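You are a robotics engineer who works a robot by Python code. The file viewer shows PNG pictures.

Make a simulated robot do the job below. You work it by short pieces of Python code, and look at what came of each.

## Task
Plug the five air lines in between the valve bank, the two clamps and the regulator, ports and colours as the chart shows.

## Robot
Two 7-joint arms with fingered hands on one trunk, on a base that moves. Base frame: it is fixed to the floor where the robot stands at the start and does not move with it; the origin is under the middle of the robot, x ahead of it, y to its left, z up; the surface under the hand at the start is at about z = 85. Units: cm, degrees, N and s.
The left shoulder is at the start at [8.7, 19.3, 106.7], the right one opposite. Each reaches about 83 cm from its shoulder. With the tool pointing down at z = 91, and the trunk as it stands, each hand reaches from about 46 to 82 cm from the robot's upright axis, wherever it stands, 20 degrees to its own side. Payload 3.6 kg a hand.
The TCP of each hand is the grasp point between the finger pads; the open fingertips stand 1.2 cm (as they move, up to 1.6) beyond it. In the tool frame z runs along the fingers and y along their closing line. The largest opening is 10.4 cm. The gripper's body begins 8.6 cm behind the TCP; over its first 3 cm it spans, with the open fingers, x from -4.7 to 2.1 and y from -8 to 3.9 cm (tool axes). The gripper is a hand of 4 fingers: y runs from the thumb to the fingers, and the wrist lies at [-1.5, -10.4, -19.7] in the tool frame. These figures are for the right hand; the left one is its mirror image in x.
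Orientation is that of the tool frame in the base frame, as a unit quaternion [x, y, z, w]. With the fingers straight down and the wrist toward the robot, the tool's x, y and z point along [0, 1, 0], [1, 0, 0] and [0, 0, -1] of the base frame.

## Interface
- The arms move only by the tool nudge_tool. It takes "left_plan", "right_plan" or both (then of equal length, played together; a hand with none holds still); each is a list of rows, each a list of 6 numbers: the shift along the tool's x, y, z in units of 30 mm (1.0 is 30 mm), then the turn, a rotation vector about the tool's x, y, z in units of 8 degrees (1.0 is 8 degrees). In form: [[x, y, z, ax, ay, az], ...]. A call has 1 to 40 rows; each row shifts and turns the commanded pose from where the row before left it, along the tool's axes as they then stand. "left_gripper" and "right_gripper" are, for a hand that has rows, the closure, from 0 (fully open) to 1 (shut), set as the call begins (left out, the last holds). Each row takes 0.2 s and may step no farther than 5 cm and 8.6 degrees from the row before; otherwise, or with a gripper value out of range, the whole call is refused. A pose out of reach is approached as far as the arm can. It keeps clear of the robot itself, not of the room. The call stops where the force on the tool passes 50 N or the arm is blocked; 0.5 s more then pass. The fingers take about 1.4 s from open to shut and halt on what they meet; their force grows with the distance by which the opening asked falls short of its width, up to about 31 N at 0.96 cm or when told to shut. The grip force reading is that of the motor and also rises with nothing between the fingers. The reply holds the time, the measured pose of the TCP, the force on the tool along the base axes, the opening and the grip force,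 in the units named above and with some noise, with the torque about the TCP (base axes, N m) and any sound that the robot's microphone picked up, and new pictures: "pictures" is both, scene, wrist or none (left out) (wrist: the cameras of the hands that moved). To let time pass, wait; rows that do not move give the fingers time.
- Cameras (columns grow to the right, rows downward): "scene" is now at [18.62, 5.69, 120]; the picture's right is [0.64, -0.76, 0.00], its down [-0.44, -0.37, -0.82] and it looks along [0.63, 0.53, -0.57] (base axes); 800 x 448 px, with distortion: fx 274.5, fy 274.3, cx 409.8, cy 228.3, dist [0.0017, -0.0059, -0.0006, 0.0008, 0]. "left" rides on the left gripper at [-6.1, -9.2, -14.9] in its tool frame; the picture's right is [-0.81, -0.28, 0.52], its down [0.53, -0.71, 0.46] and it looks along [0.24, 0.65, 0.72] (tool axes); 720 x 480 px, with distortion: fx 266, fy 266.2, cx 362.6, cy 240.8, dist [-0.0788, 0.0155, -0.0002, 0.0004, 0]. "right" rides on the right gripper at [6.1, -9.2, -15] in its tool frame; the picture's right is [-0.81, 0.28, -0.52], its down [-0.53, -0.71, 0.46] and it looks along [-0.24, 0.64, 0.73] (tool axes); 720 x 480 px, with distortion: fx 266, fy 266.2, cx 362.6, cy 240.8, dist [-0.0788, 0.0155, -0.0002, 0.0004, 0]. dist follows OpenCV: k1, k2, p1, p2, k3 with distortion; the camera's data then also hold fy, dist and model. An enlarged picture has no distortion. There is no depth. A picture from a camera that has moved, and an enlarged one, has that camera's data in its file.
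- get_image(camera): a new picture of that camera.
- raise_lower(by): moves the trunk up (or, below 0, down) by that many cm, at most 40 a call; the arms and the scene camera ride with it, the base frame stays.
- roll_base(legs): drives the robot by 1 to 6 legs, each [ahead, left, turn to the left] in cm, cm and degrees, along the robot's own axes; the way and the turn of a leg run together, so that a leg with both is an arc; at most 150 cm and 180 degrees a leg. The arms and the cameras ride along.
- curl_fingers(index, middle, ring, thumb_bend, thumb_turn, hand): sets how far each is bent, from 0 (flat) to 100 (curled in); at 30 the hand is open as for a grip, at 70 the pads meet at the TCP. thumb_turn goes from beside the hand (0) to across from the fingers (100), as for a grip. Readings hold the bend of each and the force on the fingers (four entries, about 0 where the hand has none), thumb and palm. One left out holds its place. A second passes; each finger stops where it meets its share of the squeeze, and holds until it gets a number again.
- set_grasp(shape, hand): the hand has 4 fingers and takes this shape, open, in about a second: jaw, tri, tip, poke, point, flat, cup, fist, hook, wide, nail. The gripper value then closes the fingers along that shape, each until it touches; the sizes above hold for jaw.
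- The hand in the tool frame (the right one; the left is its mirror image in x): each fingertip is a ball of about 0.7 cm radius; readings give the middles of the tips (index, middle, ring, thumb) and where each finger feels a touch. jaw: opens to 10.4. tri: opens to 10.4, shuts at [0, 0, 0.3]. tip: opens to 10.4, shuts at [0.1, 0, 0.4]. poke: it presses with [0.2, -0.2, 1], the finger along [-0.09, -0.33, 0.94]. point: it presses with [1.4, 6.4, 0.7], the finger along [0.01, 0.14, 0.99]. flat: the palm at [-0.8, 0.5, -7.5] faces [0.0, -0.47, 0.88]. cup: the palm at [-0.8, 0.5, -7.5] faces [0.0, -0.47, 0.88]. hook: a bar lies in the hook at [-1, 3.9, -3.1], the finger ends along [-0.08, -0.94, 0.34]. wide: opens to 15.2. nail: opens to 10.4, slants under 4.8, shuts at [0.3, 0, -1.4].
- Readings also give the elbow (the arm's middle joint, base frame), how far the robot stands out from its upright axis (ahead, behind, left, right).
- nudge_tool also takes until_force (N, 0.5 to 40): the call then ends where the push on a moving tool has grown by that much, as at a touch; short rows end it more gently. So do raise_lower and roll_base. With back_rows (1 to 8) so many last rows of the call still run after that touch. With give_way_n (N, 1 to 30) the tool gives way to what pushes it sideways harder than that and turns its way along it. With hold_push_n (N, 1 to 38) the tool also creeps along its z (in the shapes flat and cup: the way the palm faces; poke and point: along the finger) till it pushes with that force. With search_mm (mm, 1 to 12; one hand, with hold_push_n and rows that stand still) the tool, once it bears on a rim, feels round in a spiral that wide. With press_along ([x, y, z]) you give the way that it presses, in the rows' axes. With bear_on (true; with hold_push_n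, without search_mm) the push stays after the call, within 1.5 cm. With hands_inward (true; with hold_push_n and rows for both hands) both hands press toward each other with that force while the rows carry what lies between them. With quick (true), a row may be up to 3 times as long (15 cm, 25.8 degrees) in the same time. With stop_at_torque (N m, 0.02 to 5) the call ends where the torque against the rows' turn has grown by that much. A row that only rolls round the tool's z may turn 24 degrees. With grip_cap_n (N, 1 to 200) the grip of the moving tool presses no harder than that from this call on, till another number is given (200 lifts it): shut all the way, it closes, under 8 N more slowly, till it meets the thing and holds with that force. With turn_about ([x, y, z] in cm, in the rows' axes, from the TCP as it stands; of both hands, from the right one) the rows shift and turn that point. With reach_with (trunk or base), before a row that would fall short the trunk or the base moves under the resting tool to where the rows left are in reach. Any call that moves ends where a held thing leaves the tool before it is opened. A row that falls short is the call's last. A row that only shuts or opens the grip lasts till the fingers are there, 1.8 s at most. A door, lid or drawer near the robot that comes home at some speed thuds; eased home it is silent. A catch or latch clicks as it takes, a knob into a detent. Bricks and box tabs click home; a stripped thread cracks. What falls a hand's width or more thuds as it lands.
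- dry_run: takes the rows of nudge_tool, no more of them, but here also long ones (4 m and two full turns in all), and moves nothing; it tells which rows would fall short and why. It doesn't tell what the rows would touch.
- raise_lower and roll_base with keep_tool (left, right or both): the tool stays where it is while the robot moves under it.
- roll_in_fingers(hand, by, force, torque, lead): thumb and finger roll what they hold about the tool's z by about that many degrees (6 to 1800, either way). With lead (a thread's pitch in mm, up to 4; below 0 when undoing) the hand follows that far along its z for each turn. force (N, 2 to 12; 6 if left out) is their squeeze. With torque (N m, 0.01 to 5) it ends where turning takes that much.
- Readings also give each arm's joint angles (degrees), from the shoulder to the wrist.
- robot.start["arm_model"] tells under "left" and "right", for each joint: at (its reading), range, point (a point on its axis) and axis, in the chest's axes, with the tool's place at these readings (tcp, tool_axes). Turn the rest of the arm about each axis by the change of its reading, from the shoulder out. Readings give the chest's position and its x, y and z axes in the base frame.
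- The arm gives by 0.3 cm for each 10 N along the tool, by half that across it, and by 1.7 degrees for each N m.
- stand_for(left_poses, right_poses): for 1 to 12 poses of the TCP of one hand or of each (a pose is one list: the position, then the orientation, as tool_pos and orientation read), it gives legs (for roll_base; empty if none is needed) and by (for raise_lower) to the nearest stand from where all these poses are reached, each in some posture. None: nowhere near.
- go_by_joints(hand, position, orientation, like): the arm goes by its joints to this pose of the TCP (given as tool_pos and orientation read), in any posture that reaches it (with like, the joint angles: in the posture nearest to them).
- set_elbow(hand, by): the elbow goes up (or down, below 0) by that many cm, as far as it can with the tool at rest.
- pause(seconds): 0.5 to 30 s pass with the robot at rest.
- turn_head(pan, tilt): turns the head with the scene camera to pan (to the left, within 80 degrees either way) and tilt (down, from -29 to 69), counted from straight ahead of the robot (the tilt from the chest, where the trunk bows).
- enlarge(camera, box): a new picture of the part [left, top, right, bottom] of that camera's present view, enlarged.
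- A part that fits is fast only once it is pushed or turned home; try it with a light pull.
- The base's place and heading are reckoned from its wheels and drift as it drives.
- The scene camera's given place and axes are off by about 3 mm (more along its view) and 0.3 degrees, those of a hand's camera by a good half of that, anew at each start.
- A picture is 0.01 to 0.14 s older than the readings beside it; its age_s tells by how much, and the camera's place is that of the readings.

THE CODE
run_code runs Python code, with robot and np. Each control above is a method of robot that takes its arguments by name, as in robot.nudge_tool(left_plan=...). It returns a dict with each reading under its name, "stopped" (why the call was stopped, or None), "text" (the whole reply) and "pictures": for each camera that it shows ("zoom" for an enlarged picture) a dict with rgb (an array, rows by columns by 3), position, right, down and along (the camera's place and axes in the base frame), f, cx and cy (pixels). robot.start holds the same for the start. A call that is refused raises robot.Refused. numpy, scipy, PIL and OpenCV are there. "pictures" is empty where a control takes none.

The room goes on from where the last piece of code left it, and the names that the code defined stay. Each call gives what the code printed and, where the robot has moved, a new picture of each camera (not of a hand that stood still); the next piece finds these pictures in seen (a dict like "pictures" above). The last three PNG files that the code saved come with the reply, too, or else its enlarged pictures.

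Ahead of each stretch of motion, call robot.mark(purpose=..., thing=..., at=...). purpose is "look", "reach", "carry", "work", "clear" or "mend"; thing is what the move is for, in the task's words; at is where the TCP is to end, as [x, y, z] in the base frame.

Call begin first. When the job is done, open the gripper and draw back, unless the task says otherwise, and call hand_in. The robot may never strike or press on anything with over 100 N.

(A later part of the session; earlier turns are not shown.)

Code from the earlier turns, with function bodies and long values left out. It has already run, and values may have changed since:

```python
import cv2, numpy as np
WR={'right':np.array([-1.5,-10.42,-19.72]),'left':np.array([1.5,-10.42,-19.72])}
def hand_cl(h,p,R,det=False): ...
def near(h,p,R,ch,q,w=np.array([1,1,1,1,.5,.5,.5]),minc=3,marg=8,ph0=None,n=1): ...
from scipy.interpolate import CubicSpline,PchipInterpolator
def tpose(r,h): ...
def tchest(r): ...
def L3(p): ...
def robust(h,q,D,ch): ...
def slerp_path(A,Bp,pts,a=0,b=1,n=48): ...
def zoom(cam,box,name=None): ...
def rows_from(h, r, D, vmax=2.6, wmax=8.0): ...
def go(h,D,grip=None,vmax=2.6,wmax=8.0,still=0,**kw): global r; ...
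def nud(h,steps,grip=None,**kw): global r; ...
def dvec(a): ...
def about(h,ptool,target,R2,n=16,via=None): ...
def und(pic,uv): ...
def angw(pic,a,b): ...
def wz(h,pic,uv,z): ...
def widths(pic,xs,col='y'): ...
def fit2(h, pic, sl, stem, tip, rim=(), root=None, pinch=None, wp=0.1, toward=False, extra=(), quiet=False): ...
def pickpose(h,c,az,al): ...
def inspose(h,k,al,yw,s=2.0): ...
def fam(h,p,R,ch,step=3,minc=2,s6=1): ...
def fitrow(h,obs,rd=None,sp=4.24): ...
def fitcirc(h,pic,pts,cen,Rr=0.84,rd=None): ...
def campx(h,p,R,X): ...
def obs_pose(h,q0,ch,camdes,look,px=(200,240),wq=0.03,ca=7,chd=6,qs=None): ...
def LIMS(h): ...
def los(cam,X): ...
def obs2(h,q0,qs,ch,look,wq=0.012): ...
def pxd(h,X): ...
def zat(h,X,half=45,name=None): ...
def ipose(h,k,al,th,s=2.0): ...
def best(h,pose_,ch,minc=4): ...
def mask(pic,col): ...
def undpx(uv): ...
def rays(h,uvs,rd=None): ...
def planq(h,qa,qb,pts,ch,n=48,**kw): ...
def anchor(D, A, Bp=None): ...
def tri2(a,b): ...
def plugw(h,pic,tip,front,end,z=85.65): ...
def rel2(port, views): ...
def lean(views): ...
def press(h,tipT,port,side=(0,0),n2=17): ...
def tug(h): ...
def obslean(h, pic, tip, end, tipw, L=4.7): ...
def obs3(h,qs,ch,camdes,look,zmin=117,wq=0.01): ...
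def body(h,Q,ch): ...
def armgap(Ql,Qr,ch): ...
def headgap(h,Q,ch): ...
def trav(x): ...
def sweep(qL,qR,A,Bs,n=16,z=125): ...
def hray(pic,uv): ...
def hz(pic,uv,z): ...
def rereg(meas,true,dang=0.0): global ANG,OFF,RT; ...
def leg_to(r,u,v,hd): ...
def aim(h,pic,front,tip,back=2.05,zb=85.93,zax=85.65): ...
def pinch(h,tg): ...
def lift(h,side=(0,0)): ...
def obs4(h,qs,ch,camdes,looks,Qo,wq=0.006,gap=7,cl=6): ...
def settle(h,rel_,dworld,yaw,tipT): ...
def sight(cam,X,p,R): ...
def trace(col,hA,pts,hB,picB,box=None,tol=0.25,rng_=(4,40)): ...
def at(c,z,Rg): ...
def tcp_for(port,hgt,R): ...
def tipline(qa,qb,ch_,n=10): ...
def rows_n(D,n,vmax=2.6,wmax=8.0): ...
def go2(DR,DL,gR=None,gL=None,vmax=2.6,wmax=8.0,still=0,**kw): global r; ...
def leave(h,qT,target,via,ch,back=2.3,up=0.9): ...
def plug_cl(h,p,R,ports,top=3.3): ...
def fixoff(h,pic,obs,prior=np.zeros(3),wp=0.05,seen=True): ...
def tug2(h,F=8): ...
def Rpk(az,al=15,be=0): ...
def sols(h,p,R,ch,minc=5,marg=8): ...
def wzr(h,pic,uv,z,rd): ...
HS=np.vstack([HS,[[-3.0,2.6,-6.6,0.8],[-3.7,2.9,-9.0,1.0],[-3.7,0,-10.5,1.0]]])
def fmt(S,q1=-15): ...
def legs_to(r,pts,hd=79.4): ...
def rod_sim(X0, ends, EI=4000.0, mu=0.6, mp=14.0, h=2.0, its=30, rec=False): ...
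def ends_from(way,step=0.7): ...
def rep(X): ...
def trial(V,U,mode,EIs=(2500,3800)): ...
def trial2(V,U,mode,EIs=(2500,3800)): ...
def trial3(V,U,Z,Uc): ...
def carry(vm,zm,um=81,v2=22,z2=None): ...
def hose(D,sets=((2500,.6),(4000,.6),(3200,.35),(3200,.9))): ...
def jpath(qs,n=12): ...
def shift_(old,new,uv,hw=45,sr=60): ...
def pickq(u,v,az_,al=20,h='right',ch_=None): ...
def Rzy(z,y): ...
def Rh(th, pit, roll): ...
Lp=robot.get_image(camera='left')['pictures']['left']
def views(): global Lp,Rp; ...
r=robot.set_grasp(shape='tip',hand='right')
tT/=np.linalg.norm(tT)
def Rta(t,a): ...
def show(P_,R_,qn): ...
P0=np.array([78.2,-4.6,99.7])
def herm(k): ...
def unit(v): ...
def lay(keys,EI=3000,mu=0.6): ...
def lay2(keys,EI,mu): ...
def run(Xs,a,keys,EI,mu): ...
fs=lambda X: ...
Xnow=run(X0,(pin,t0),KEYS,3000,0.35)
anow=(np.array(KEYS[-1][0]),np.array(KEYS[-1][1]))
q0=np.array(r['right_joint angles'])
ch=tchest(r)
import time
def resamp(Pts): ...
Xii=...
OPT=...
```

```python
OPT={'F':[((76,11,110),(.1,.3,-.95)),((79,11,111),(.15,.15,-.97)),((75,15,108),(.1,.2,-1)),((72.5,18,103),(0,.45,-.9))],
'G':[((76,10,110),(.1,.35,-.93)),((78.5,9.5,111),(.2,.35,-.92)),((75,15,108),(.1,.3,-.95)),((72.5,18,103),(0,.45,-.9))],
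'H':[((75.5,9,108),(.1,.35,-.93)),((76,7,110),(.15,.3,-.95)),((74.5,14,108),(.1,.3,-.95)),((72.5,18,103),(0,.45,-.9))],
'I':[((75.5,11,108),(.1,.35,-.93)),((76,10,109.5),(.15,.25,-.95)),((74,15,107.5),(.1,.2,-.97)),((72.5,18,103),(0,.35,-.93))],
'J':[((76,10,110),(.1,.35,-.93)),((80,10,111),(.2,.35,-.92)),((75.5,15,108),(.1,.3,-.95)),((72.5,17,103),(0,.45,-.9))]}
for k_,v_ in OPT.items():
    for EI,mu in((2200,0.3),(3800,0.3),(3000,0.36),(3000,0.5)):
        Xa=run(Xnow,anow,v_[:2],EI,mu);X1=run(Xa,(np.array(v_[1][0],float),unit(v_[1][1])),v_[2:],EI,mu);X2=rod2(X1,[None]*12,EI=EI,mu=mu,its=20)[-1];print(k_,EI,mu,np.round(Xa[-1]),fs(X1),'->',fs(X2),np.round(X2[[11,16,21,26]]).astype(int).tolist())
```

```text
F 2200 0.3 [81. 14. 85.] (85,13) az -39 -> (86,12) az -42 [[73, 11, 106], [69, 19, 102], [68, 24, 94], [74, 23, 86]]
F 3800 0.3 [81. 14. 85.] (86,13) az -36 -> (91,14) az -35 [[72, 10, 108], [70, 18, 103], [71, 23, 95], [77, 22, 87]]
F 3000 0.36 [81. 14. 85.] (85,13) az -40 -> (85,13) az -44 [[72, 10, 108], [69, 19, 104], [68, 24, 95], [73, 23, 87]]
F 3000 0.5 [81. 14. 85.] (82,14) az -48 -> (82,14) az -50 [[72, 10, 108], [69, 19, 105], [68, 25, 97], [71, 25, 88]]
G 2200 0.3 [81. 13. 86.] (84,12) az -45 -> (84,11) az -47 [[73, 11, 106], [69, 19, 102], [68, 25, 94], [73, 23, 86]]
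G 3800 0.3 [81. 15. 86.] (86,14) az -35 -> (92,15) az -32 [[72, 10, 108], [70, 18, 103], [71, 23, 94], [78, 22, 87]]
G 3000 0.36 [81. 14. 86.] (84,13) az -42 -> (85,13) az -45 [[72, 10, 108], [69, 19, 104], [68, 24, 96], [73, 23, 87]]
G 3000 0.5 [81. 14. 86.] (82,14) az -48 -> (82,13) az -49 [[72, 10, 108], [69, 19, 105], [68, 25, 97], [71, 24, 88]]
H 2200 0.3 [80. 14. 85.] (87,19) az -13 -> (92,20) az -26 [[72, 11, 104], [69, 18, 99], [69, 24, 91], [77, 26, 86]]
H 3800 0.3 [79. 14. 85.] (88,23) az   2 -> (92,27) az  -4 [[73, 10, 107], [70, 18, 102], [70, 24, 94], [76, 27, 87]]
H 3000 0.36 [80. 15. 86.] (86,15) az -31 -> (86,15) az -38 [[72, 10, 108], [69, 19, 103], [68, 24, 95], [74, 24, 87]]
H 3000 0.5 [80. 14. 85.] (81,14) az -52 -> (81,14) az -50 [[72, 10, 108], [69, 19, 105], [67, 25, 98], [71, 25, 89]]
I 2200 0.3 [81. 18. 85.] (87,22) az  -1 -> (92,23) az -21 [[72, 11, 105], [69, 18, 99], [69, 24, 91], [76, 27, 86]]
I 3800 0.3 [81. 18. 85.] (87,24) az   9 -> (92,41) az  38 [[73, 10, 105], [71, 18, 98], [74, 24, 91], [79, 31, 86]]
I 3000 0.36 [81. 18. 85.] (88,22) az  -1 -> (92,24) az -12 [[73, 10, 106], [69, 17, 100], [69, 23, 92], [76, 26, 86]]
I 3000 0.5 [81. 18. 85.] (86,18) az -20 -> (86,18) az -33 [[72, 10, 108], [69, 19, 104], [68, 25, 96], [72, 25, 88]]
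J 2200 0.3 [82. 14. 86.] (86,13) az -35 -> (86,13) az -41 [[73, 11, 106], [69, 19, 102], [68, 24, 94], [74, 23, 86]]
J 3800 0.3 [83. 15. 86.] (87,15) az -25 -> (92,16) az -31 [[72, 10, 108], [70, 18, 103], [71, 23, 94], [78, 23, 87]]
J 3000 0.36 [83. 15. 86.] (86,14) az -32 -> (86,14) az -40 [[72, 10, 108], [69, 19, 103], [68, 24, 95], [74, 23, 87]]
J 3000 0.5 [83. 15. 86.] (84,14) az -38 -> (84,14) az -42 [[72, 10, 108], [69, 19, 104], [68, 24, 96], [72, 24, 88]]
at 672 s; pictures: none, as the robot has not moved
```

```python
p,R=tpose(r,'right');q0=np.array(r['right_joint angles']);ch=tchest(r)
PF=np.array([79.3,9.,111.6]);RF_=Rta((0.13,0.25,-0.96),(-0.17,-0.57,-0.8));qF=show(PF,RF_,q0)
D=slerp_path(R,RF_,[p,np.array([75.8,11.3,108.5]),np.array([77.3,9.5,112.]),np.array([78.8,9,112.6]),PF],0,0.7,n=32);robust('right',q0,D,ch)
print([round(float(hand_cl('right',a,b)),1) for a,b in D[::4]])
dr=robot.dry_run(right_plan=rows_from('right',r,D,0.9,4))['text'];print(dr[:100])
if dr.startswith('every') and min(hand_cl('right',a,b) for a,b in D)>1.4:
    robot.mark(purpose='mend',thing='red air line: lay its plug on the table behind the rail',at=L3(np.array([72.5,19,103.5])))
    go('right',D,vmax=0.9,wmax=4,still=2);print(r.get('heard'));views()
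```

```text
[ 79.3   9.  111.6] t [ 0.13  0.26 -0.96] a [-0.17 -0.58 -0.8 ] [  -3  125  -78   74  -50   65 -104] wrist [ 83.  22. 129.] cl 2.9
  end [   2  124  -78   74  -54   68 -102] [ 59.  23. 146.] min arm 7.7 hand 2.9 maxerr [0. 0.]
  end [   7  124  -78   74  -59   70 -100] [ 59.  22. 146.] min arm 7.7 hand 2.9 maxerr [0. 0.]
  end [  -3  125  -78   74  -50   65 -104] [ 59.  25. 146.] min arm 7.7 hand 2.9 maxerr [0. 0.]
[4.8, 4.9, 5.2, 5.5, 5.7, 5.6, 5.0, 3.7, 2.9]
every row is in reach
right fingertips at the last pose, as now bent (base frame): [[78.8, 23.1, 111
t 675.8 stop None | p [ 79.15   8.99 111.63] F [ 0.7 -0.1  0.5] open 0.0 ff 8.1 [0.0, 0.1, 0.0, 0.0, 0.0, 0.0]
   idx [0.14 0.86 0.61] thb [ 0.08 -0.7   0.48] q [   2  124  -78   74  -55   68 -102] elb [ 59.  23. 146.]
None
at 676 s; pictures: scene, right, a.png, rr.png
```

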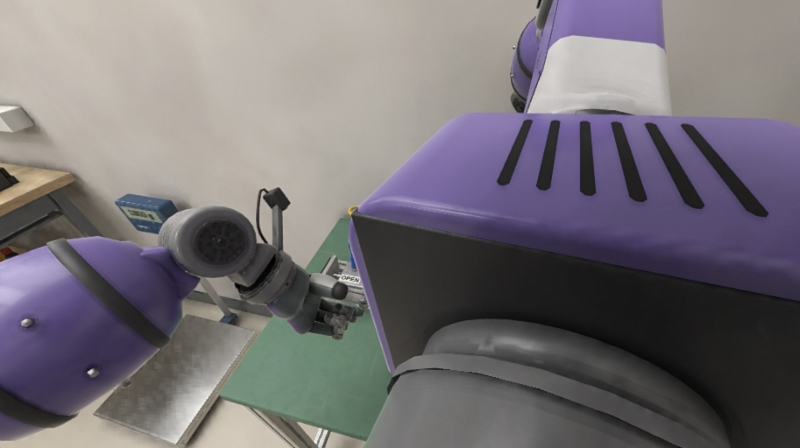

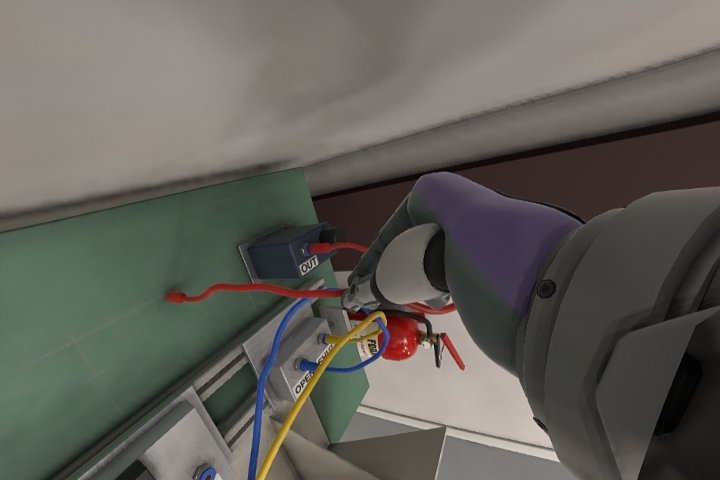

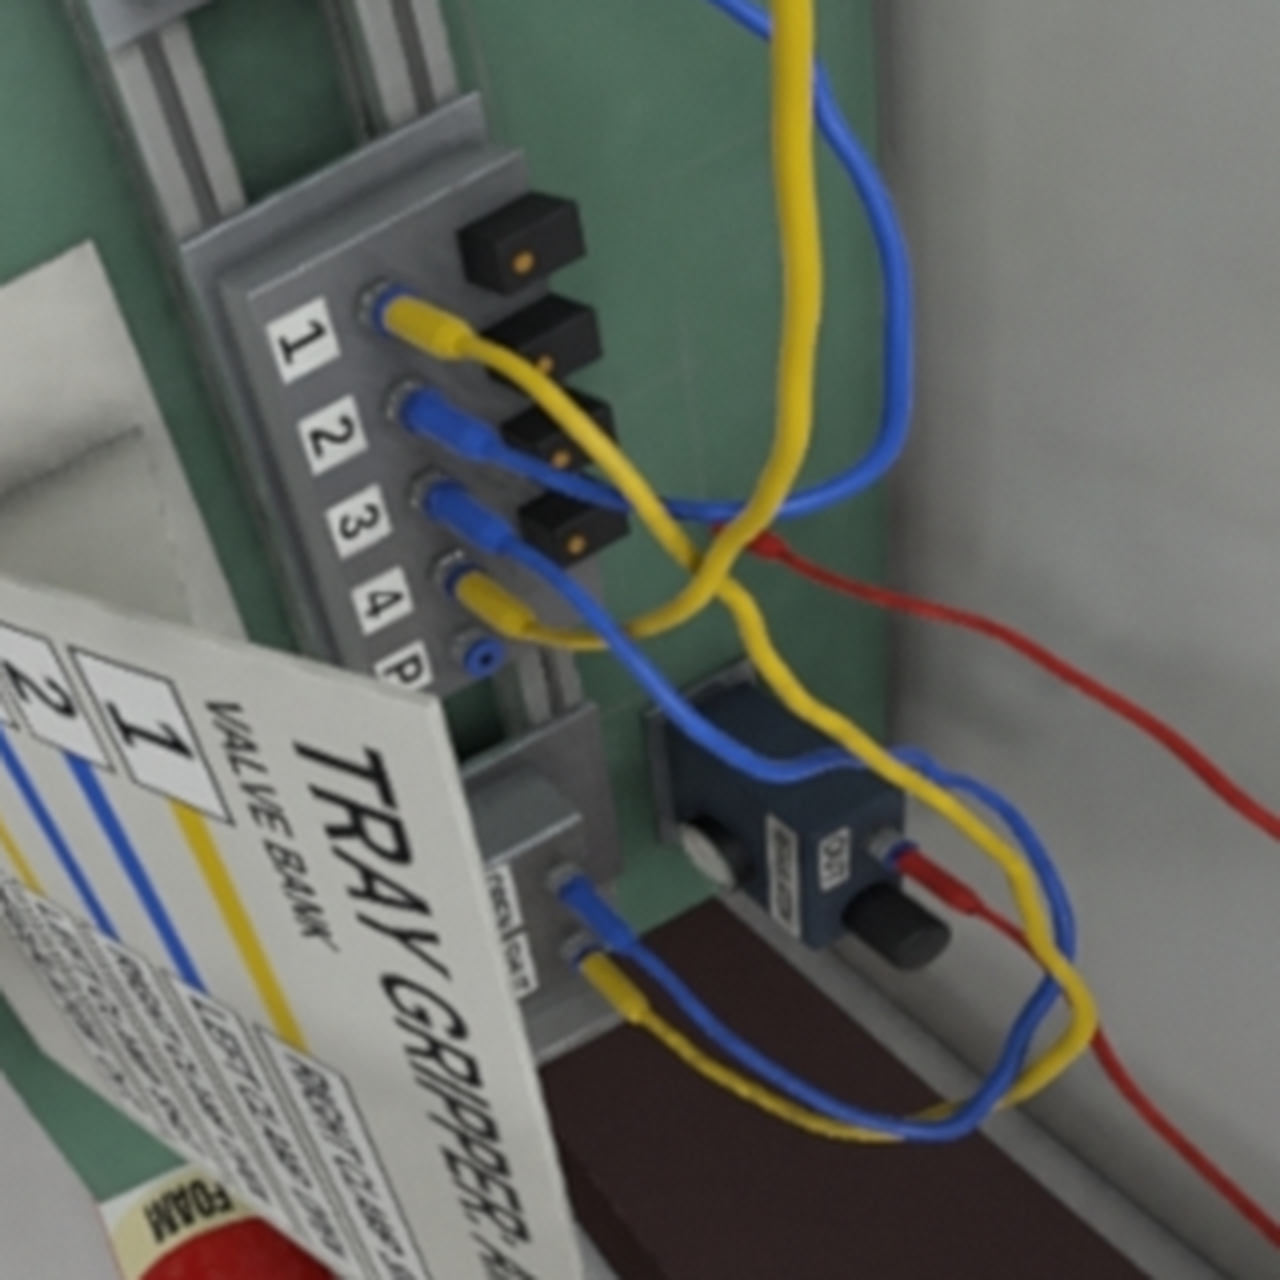

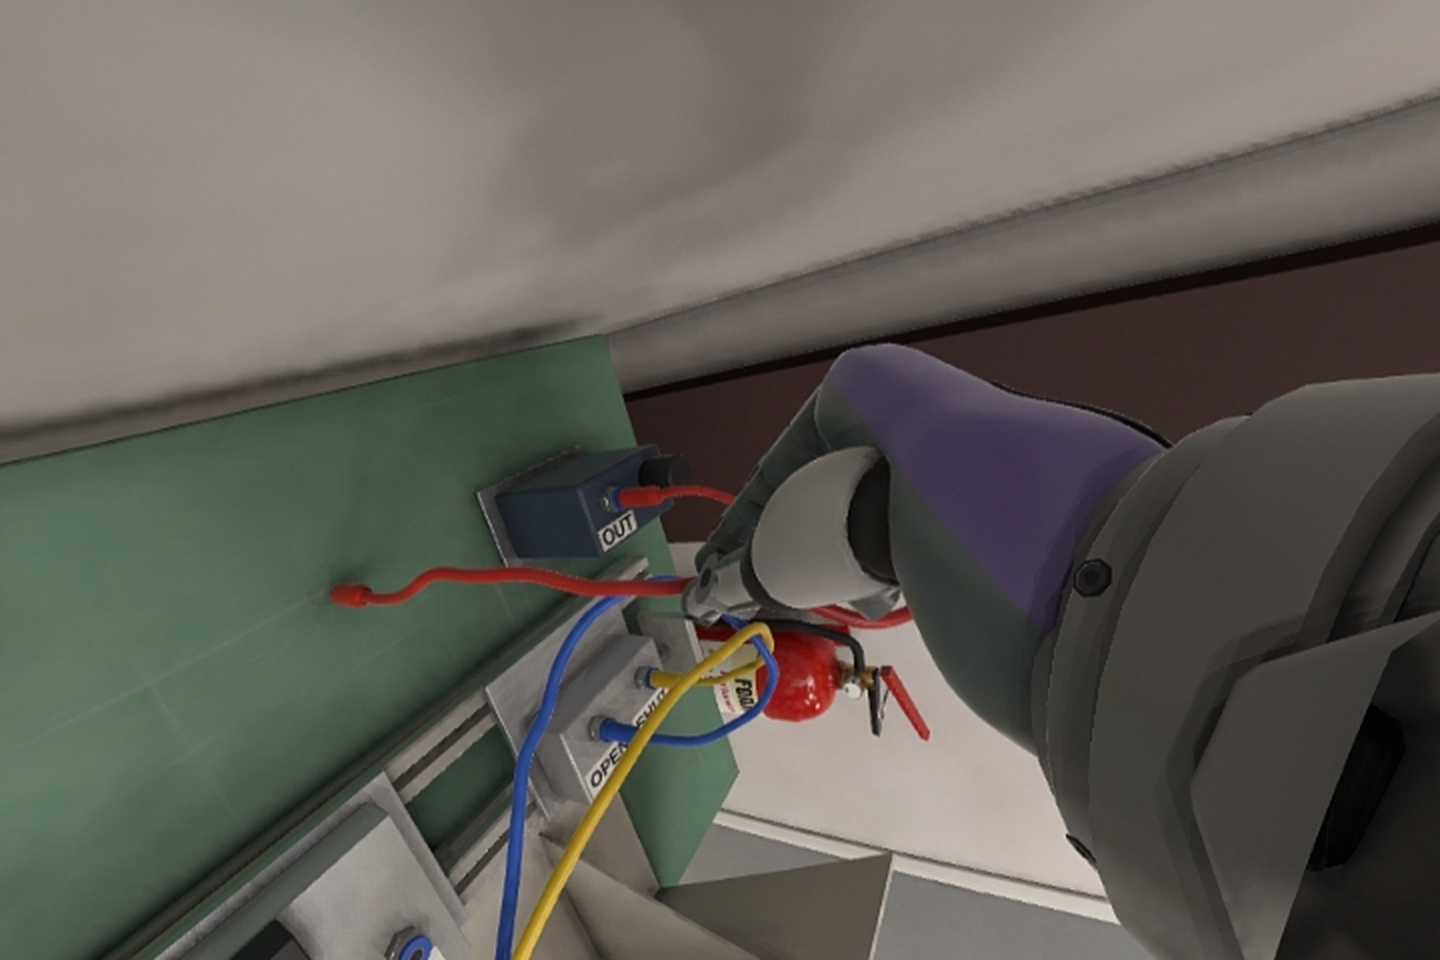

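```python
o,w=rays('right',[(164,298)]);print(o+w[0]*(85.3-o[2])/w[0][2])
p,R=tpose(r,'right');q0=np.array(r['right_joint angles']);ch=tchest(r)
PG=np.array([72.8,18.6,103.6]);RG_=Rta((0.0,0.4,-0.92),(-0.4,-0.35,-0.85));qG=show(PG,RG_,q0)
D=slerp_path(R,RG_,[p,np.array([78,10.6,110.6]),np.array([75,15,108.6]),np.array([73.4,17.6,106]),PG],0.3,1,n=32);robust('right',q0,D,ch)
print([round(float(hand_cl('right',a,b)),1) for a,b in D[::4]])
dr=robot.dry_run(right_plan=rows_from('right',r,D,0.9,4))['text'];print(dr[:100])
if dr.startswith('every') and min(hand_cl('right',a,b) for a,b in D)>1.4:
    go('right',D,vmax=0.9,wmax=4,still=2);print(r.get('heard'));views()
```

```text
[78.82 10.98 85.3 ]
[ 72.8  18.6 103.6] t [ 0.01  0.42 -0.91] a [-0.41 -0.37 -0.83] [  2 116 -68  77 -47  75 -94] wrist [ 82.  27. 122.] cl 5.0
  end [  1 116 -67  77 -46  75 -95] [ 61.  23. 142.] min arm 8.1 hand 3.3 maxerr [0. 0.]
  end [  1 116 -67  77 -46  75 -95] [ 61.  23. 142.] min arm 8.1 hand 3.3 maxerr [0. 0.]
  end [  2 116 -67  77 -47  75 -95] [ 61.  23. 142.] min arm 8.1 hand 3.3 maxerr [0. 0.]
[3.1, 4.0, 5.0, 5.9, 6.1, 5.8, 5.4, 5.0, 5.0]
every row is in reach
right fingertips at the last pose, as now bent (base frame): [[70.5, 31.4, 102
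t 680.1 stop None | p [ 72.87  18.6  103.63] F [0.4 0.8 0.3] open 0.0 ff 8.5 [0.0, 0.1, 0.1, 0.0, 0.1, 0.0]
   idx [0.14 0.86 0.61] thb [ 0.08 -0.7   0.48] q [  2 116 -68  77 -47  75 -94] elb [ 61.  23. 142.]
None
at 680 s; pictures: scene, right, a.png, rr.png
```

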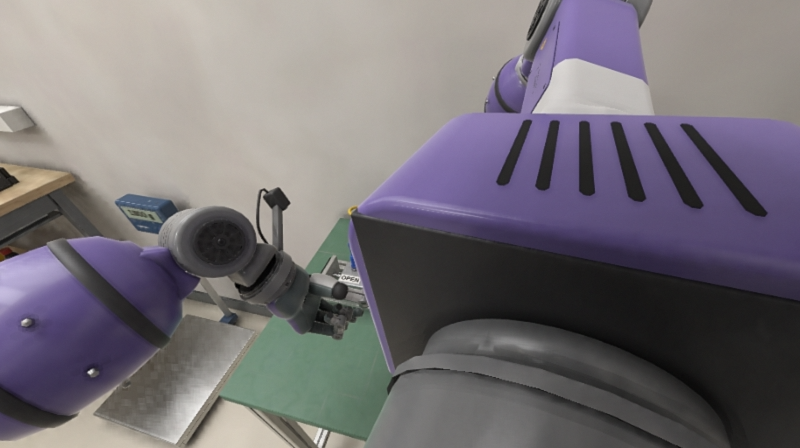

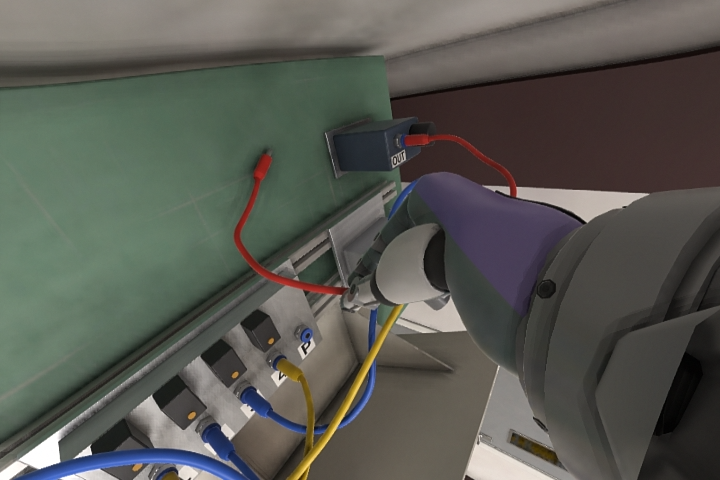

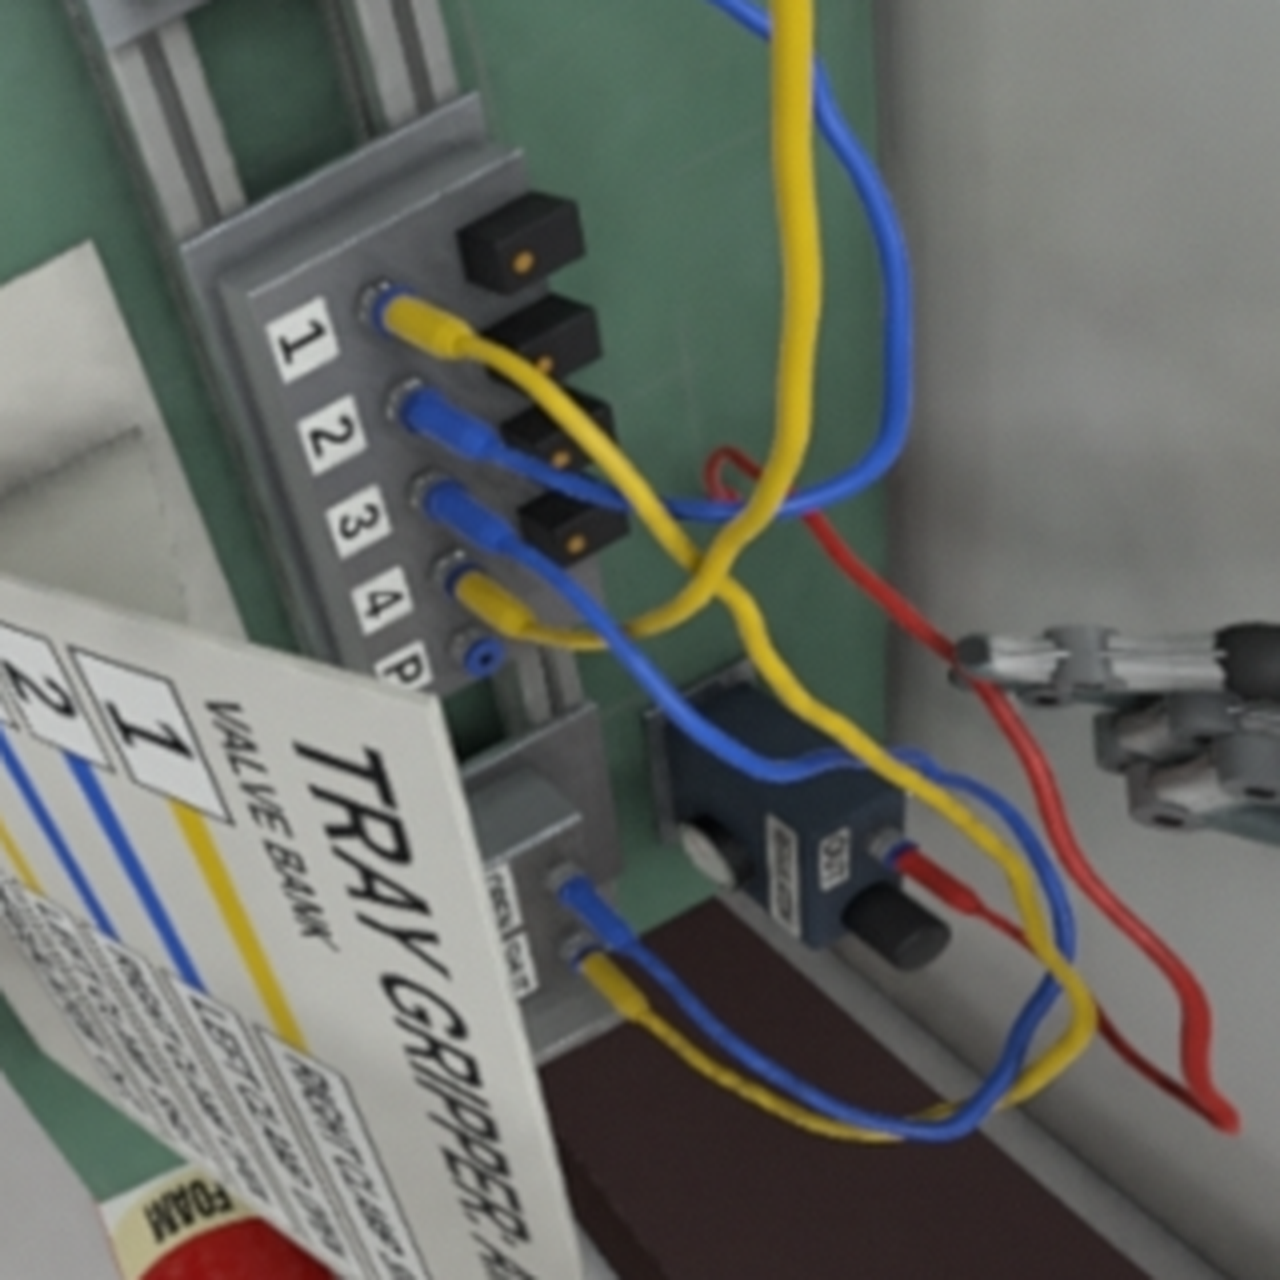

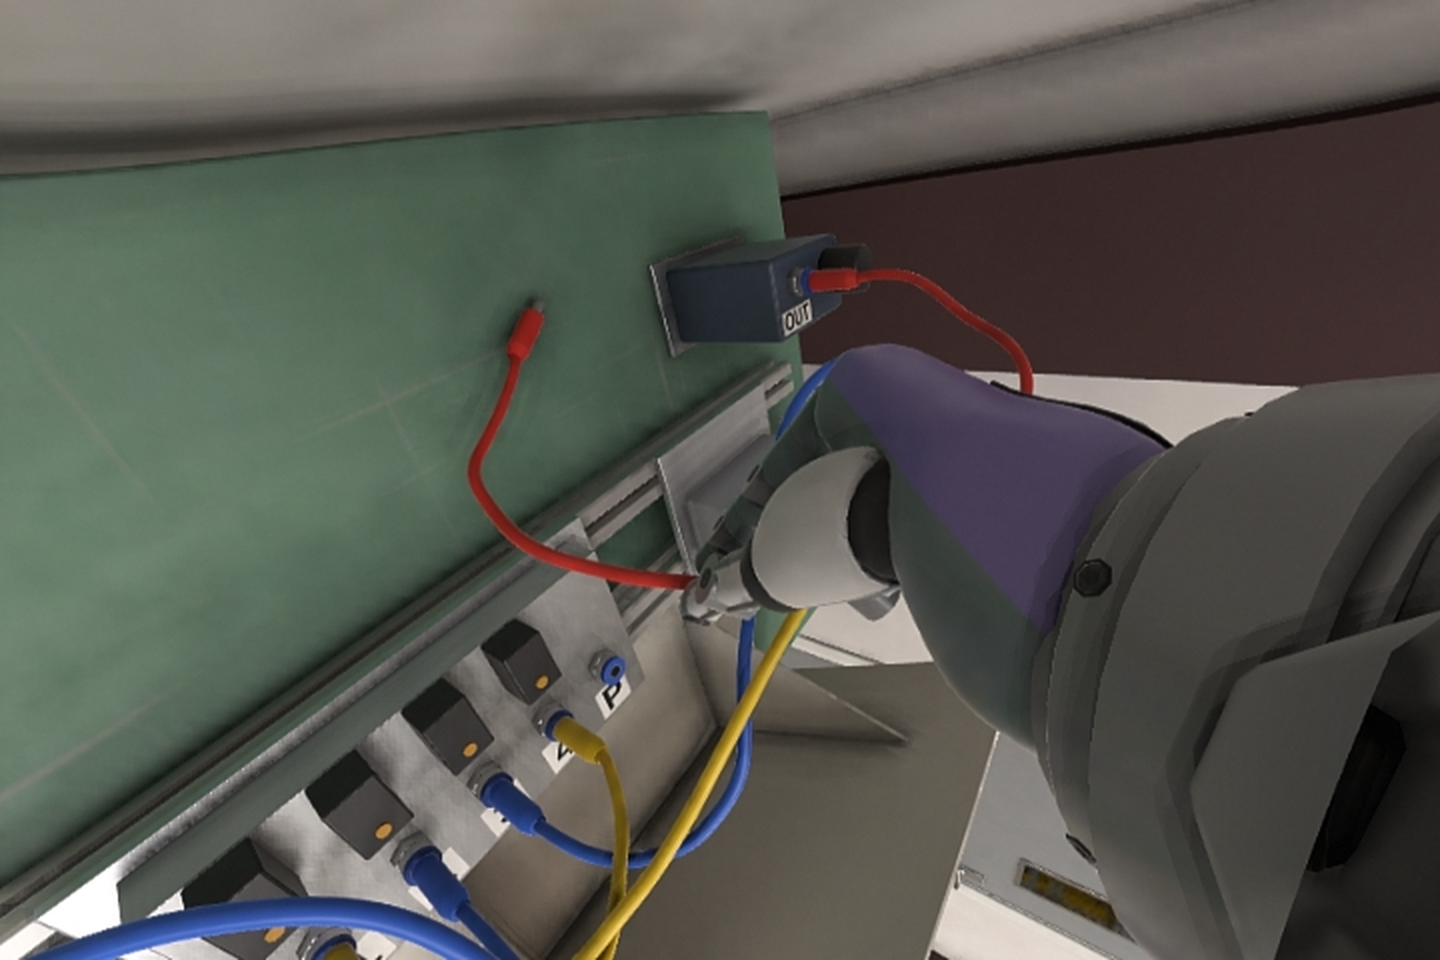

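```python
zr=zoom('right',[225,135,315,195],'zr')
for uv in[(269,151),(266,157),(259,178),(250,205),(238,228)]:
    o,w=rays('right',[uv]);print(uv,[np.round(o+w[0]*(z-o[2])/w[0][2],1) for z in(85.4,86.5,88,90)])
trace('r','right',[(258,183),(250,205),(238,228),(243,252),(265,273),(300,286)],'left',Lp,rng_=(10,50),tol=0.3)
print('B2');trace('b','right',[(30,474),(80,462),(130,456),(180,460),(220,472)],'left',Lp,rng_=(4,40),tol=0.3)
p,R=tpose(r,'right')
K2=[((77,9.5,111.5),(.1,.3,-.95)),((79,9,111),(.13,.25,-.96)),((78,10.6,110),(.13,.25,-.96)),((75,15,108),(.1,.3,-.95)),(tuple(p+R@np.array([0,.2,.6])),tuple(R@tT))]
for EI,mu in((2200,0.3),(3800,0.3),(3000,0.36),(3000,0.5)):
    X1=run(Xnow,anow,K2,EI,mu);X2=rod2(X1,[None]*12,EI=EI,mu=mu,its=20)[-1];print(EI,mu,fs(X1),np.round(X1[[26,29,32]],1).tolist(),'->',fs(X2),np.round(X2[[11,16,21,26]]).astype(int).tolist())
```

```text
(269, 151) [array([81. ,  9.5, 85.4]), array([81.1, 10.2, 86.5]), array([81.3, 11.2, 88. ]), array([81.6, 12.6, 90. ])]
(266, 157) [array([80.4, 10.2, 85.4]), array([80.6, 10.9, 86.5]), array([80.8, 11.8, 88. ]), array([81.1, 13.1, 90. ])]
(259, 178) [array([78.5, 12. , 85.4]), array([78.8, 12.6, 86.5]), array([79.1, 13.5, 88. ]), array([79.5, 14.7, 90. ])]
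(250, 205) [array([76.1, 14.3, 85.4]), array([76.5, 14.9, 86.5]), array([76.9, 15.6, 88. ]), array([77.5, 16.6, 90. ])]
(238, 228) [array([74.4, 16.7, 85.4]), array([74.8, 17.2, 86.5]), array([75.3, 17.8, 88. ]), array([76. , 18.7, 90. ])]
(258, 183) []
(250, 205) []
(238, 228) [array([76.1, 18.7, 90.1])]
(243, 252) [array([74.8, 20.2, 92.4]), array([74.2, 19.7, 91.1])]
(265, 273) []
(300, 286) [array([72.8, 19.9, 98.8])]
B2
(30, 474) [array([74. , 35. , 98.2])]
(80, 462) [array([73.5, 33.8, 99.2])]
(130, 456) [array([ 72.8,  32.5, 100.3])]
(180, 460) [array([ 71.3,  31.3, 101.3])]
(220, 472) [array([ 69.9,  30.5, 102.6]), array([61.1, 31.5, 95.8])]
2200 0.3 (82,10) az -56 [[73.9, 20.0, 93.6], [76.4, 17.5, 88.8], [79.6, 13.2, 86.2]] -> (82,10) az -54 [[73, 11, 106], [69, 20, 102], [68, 25, 94], [73, 22, 86]]
3800 0.3 (84,11) az -48 [[74.6, 19.9, 93.7], [77.7, 17.6, 89.2], [81.4, 13.8, 86.5]] -> (84,11) az -48 [[72, 10, 109], [69, 18, 105], [69, 23, 97], [73, 22, 88]]
3000 0.36 (83,11) az -52 [[74.1, 20.2, 93.6], [76.8, 18.0, 88.9], [80.3, 13.9, 86.2]] -> (83,11) az -51 [[72, 10, 108], [69, 19, 104], [68, 24, 96], [73, 22, 87]]
3000 0.5 (81,12) az -56 [[73.4, 21.1, 93.6], [75.7, 19.3, 88.5], [79.0, 15.1, 85.9]] -> (81,12) az -52 [[72, 10, 108], [69, 19, 105], [68, 25, 97], [71, 24, 88]]
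at 680 s; pictures: 906_zoom.png
```

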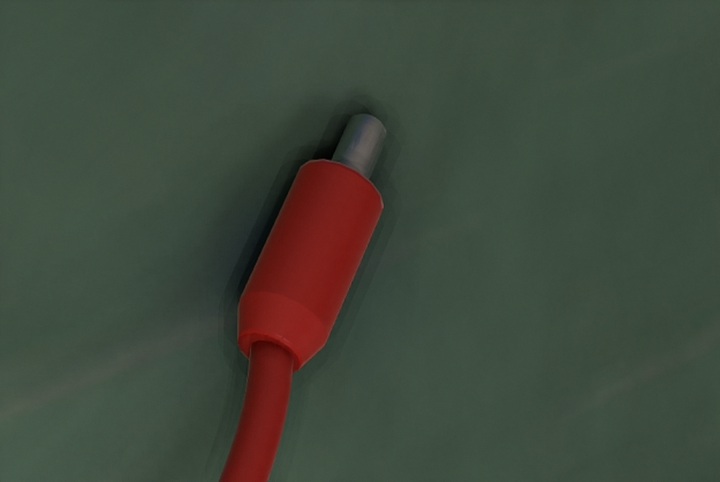

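```python
p,R=tpose(r,'right');print(R[:,2])
robot.mark(purpose='mend',thing='red air line: let go of its hose',at=L3(p+[-0.6,1.8,-3.3]-4*R[:,2]))
s=np.array([-0.6,1.8,-3.3]);nud('right',[s*0.1,s*0.25,s*0.3,s*0.25,s*0.1])
b_=-R[:,2];nud('right',[[0,0,0],[0,0,0],b_*0.4,b_*1.0,b_*1.3,b_*1.0,b_*0.4,[0,0,0]],grip=0.78);print(r.get('heard'));views()
```

```text
[-0.64  0.04 -0.77]
t 681.4 stop None | p [ 72.23  20.42 100.25] F [ 0.1 -0.1  0. ] open 0.0 ff 7.9 [0.0, 0.0, 0.0, 0.1, 0.0, 0.0]
   idx [0.14 0.86 0.61] thb [ 0.08 -0.7   0.48] q [ -1 112 -62  77 -50  74 -89] elb [ 62.  23. 140.]
t 683.8 stop None | p [ 74.92  20.18 103.47] F [-0.1 -0.3  0. ] open 2.45 ff 0.1 [0.0, 0.1, 0.0, 0.0, 0.0, 0.1]
   idx [0.04 1.88 0.38] thb [ 0.07 -2.    0.26] q [  0 113 -62  70 -49  80 -94] elb [ 62.  23. 140.]
None
at 684 s; pictures: scene, right, a.png, rr.png
```

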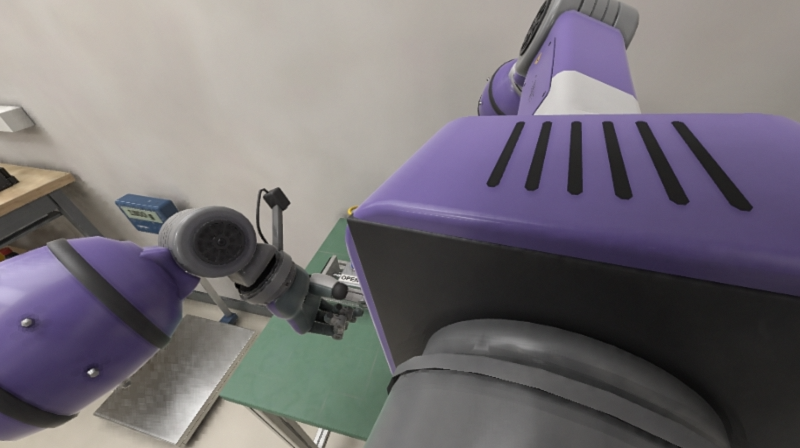

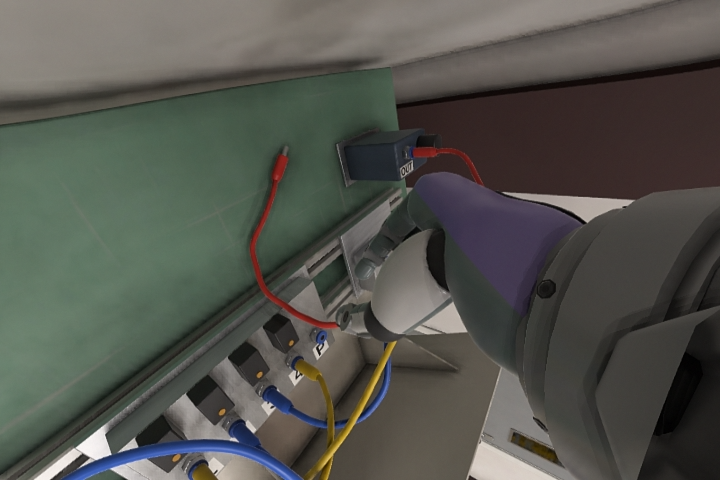

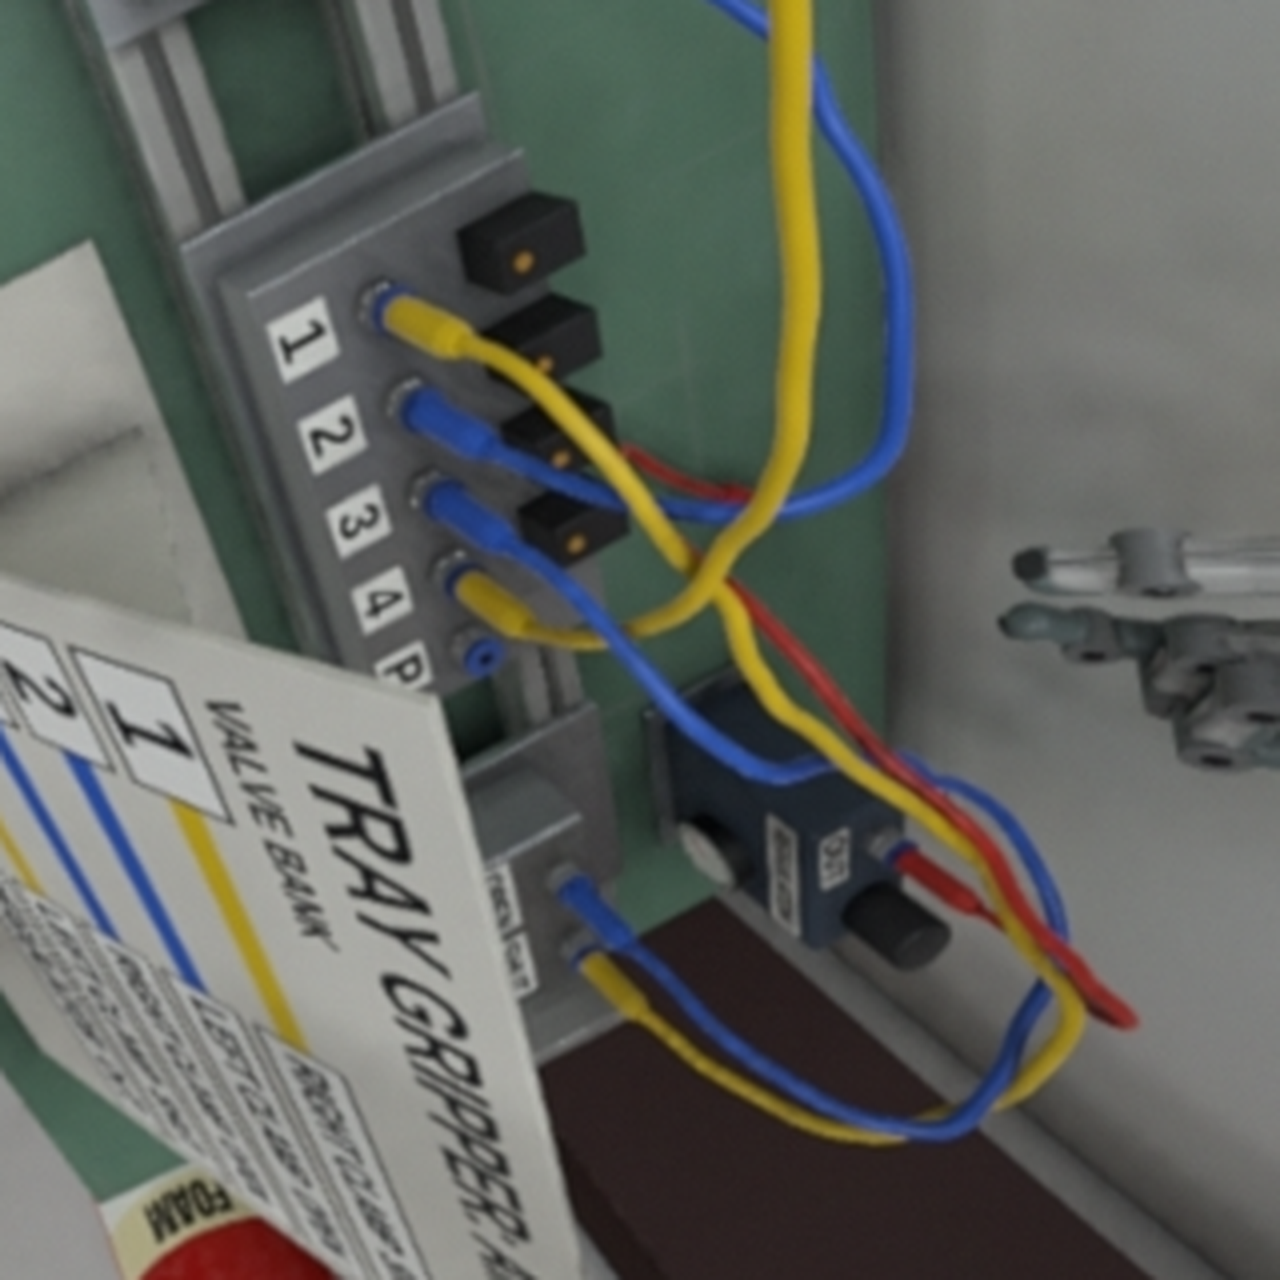

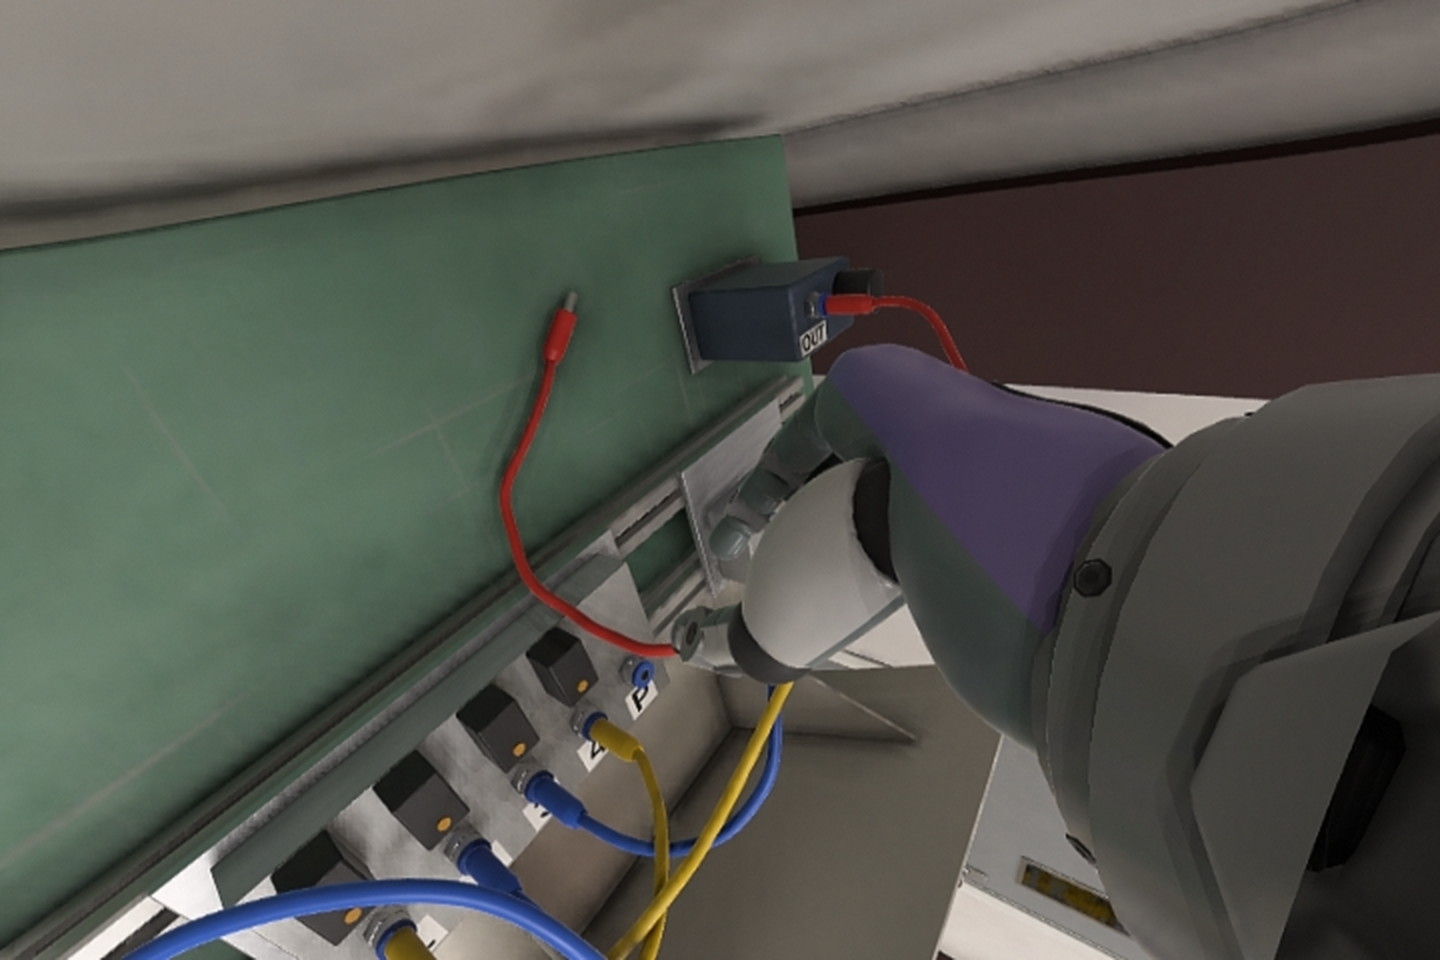

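```python
zr=zoom('right',[245,135,320,185],'zr')
pts=[]
for uv in[(286.5,147),(283,156),(276,180)]:
    o,w=rays('right',[uv]);pts.append(o+w[0]*(85.62-o[2])/w[0][2]);print(uv,pts[-1])
e=pts[0]-pts[2];az=np.degrees(np.arctan2(e[1],e[0]));print(az,np.linalg.norm(e))
trace('r','right',[(268,200),(256,230),(252,255),(262,288),(290,310),(325,324)],'left',Lp,rng_=(10,50),tol=0.3)
dd=unit([e[0],e[1],0]);c=pts[1]-2.05*dd;c[2]=85.93
p,R=tpose(r,'right');q0=np.array(r['right_joint angles']);ch=tchest(r)
for al in(18,20,22):
  for be in(0,4):
    for daz in(0,5):
      Rg=Rpk(az+daz,al,be);tg=c-Rg@np.array([0.28,-0.08,-1.45]);q=near('right',tg,Rg,ch,np.array([0,85,-62,55,-85,65,-10.]));dcl=hand_cl('right',tg,Rg,True)
      print(al,be,daz,np.round(tg,1),'cam %.1f'%dcl[0],'wrist %.1f'%dcl[3],None if q is None else np.round(q).astype(int))
```

```text
(286.5, 147) [82.83  8.7  85.62]
(283, 156) [81.97  9.62 85.62]
(276, 180) [79.64 11.71 85.62]
-43.37467725919352 4.378446116741382
(268, 200) [array([78.4, 14.8, 87.4]), array([77.9, 13.8, 85.8])]
(256, 230) [array([75.5, 16.8, 86. ])]
(252, 255) [array([73.8, 19.1, 87.5])]
(262, 288) [array([71.8, 21.1, 90.9])]
(290, 310) []
(325, 324) [array([69.2, 20.2, 98.1])]
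18 0 0 [80.6 10.8 84.5] cam 2.1 wrist 5.2 [  2  81 -60  45 -72  70  -7]
18 0 5 [80.6 10.9 84.5] cam 2.7 wrist 6.3 [  0  83 -62  51 -74  66  -7]
18 4 0 [80.6 10.9 84.5] cam 2.9 wrist 6.0 [ -2  84 -62  51 -67  63  -5]
18 4 5 [80.6 10.9 84.5] cam 3.4 wrist 7.0 [ -3  86 -63  56 -69  59  -5]
20 0 0 [80.6 10.8 84.5] cam 2.5 wrist 5.6 [  2  81 -60  47 -74  69  -4]
20 0 5 [80.6 10.8 84.5] cam 3.1 wrist 6.7 [  1  83 -62  53 -76  65  -3]
20 4 0 [80.7 10.9 84.5] cam 3.3 wrist 6.4 [ -2  84 -62  53 -70  62  -2]
20 4 5 [80.7 10.9 84.5] cam 3.8 wrist 7.4 [ -2  86 -63  57 -72  58  -1]
22 0 0 [80.6 10.8 84.5] cam 2.9 wrist 6.0 [  2  81 -60  48 -77  69  -1]
22 0 5 [80.7 10.8 84.5] cam 3.6 wrist 7.2 [  1  83 -62  54 -78  65   0]
22 4 0 [80.7 10.9 84.5] cam 3.7 wrist 6.8 [ -1  84 -62  54 -72  62   2]
22 4 5 [80.7 10.9 84.5] cam 4.3 wrist 7.9 [ -2  86 -63  59 -75  58   2]
at 684 s; pictures: 912_zoom.png
```

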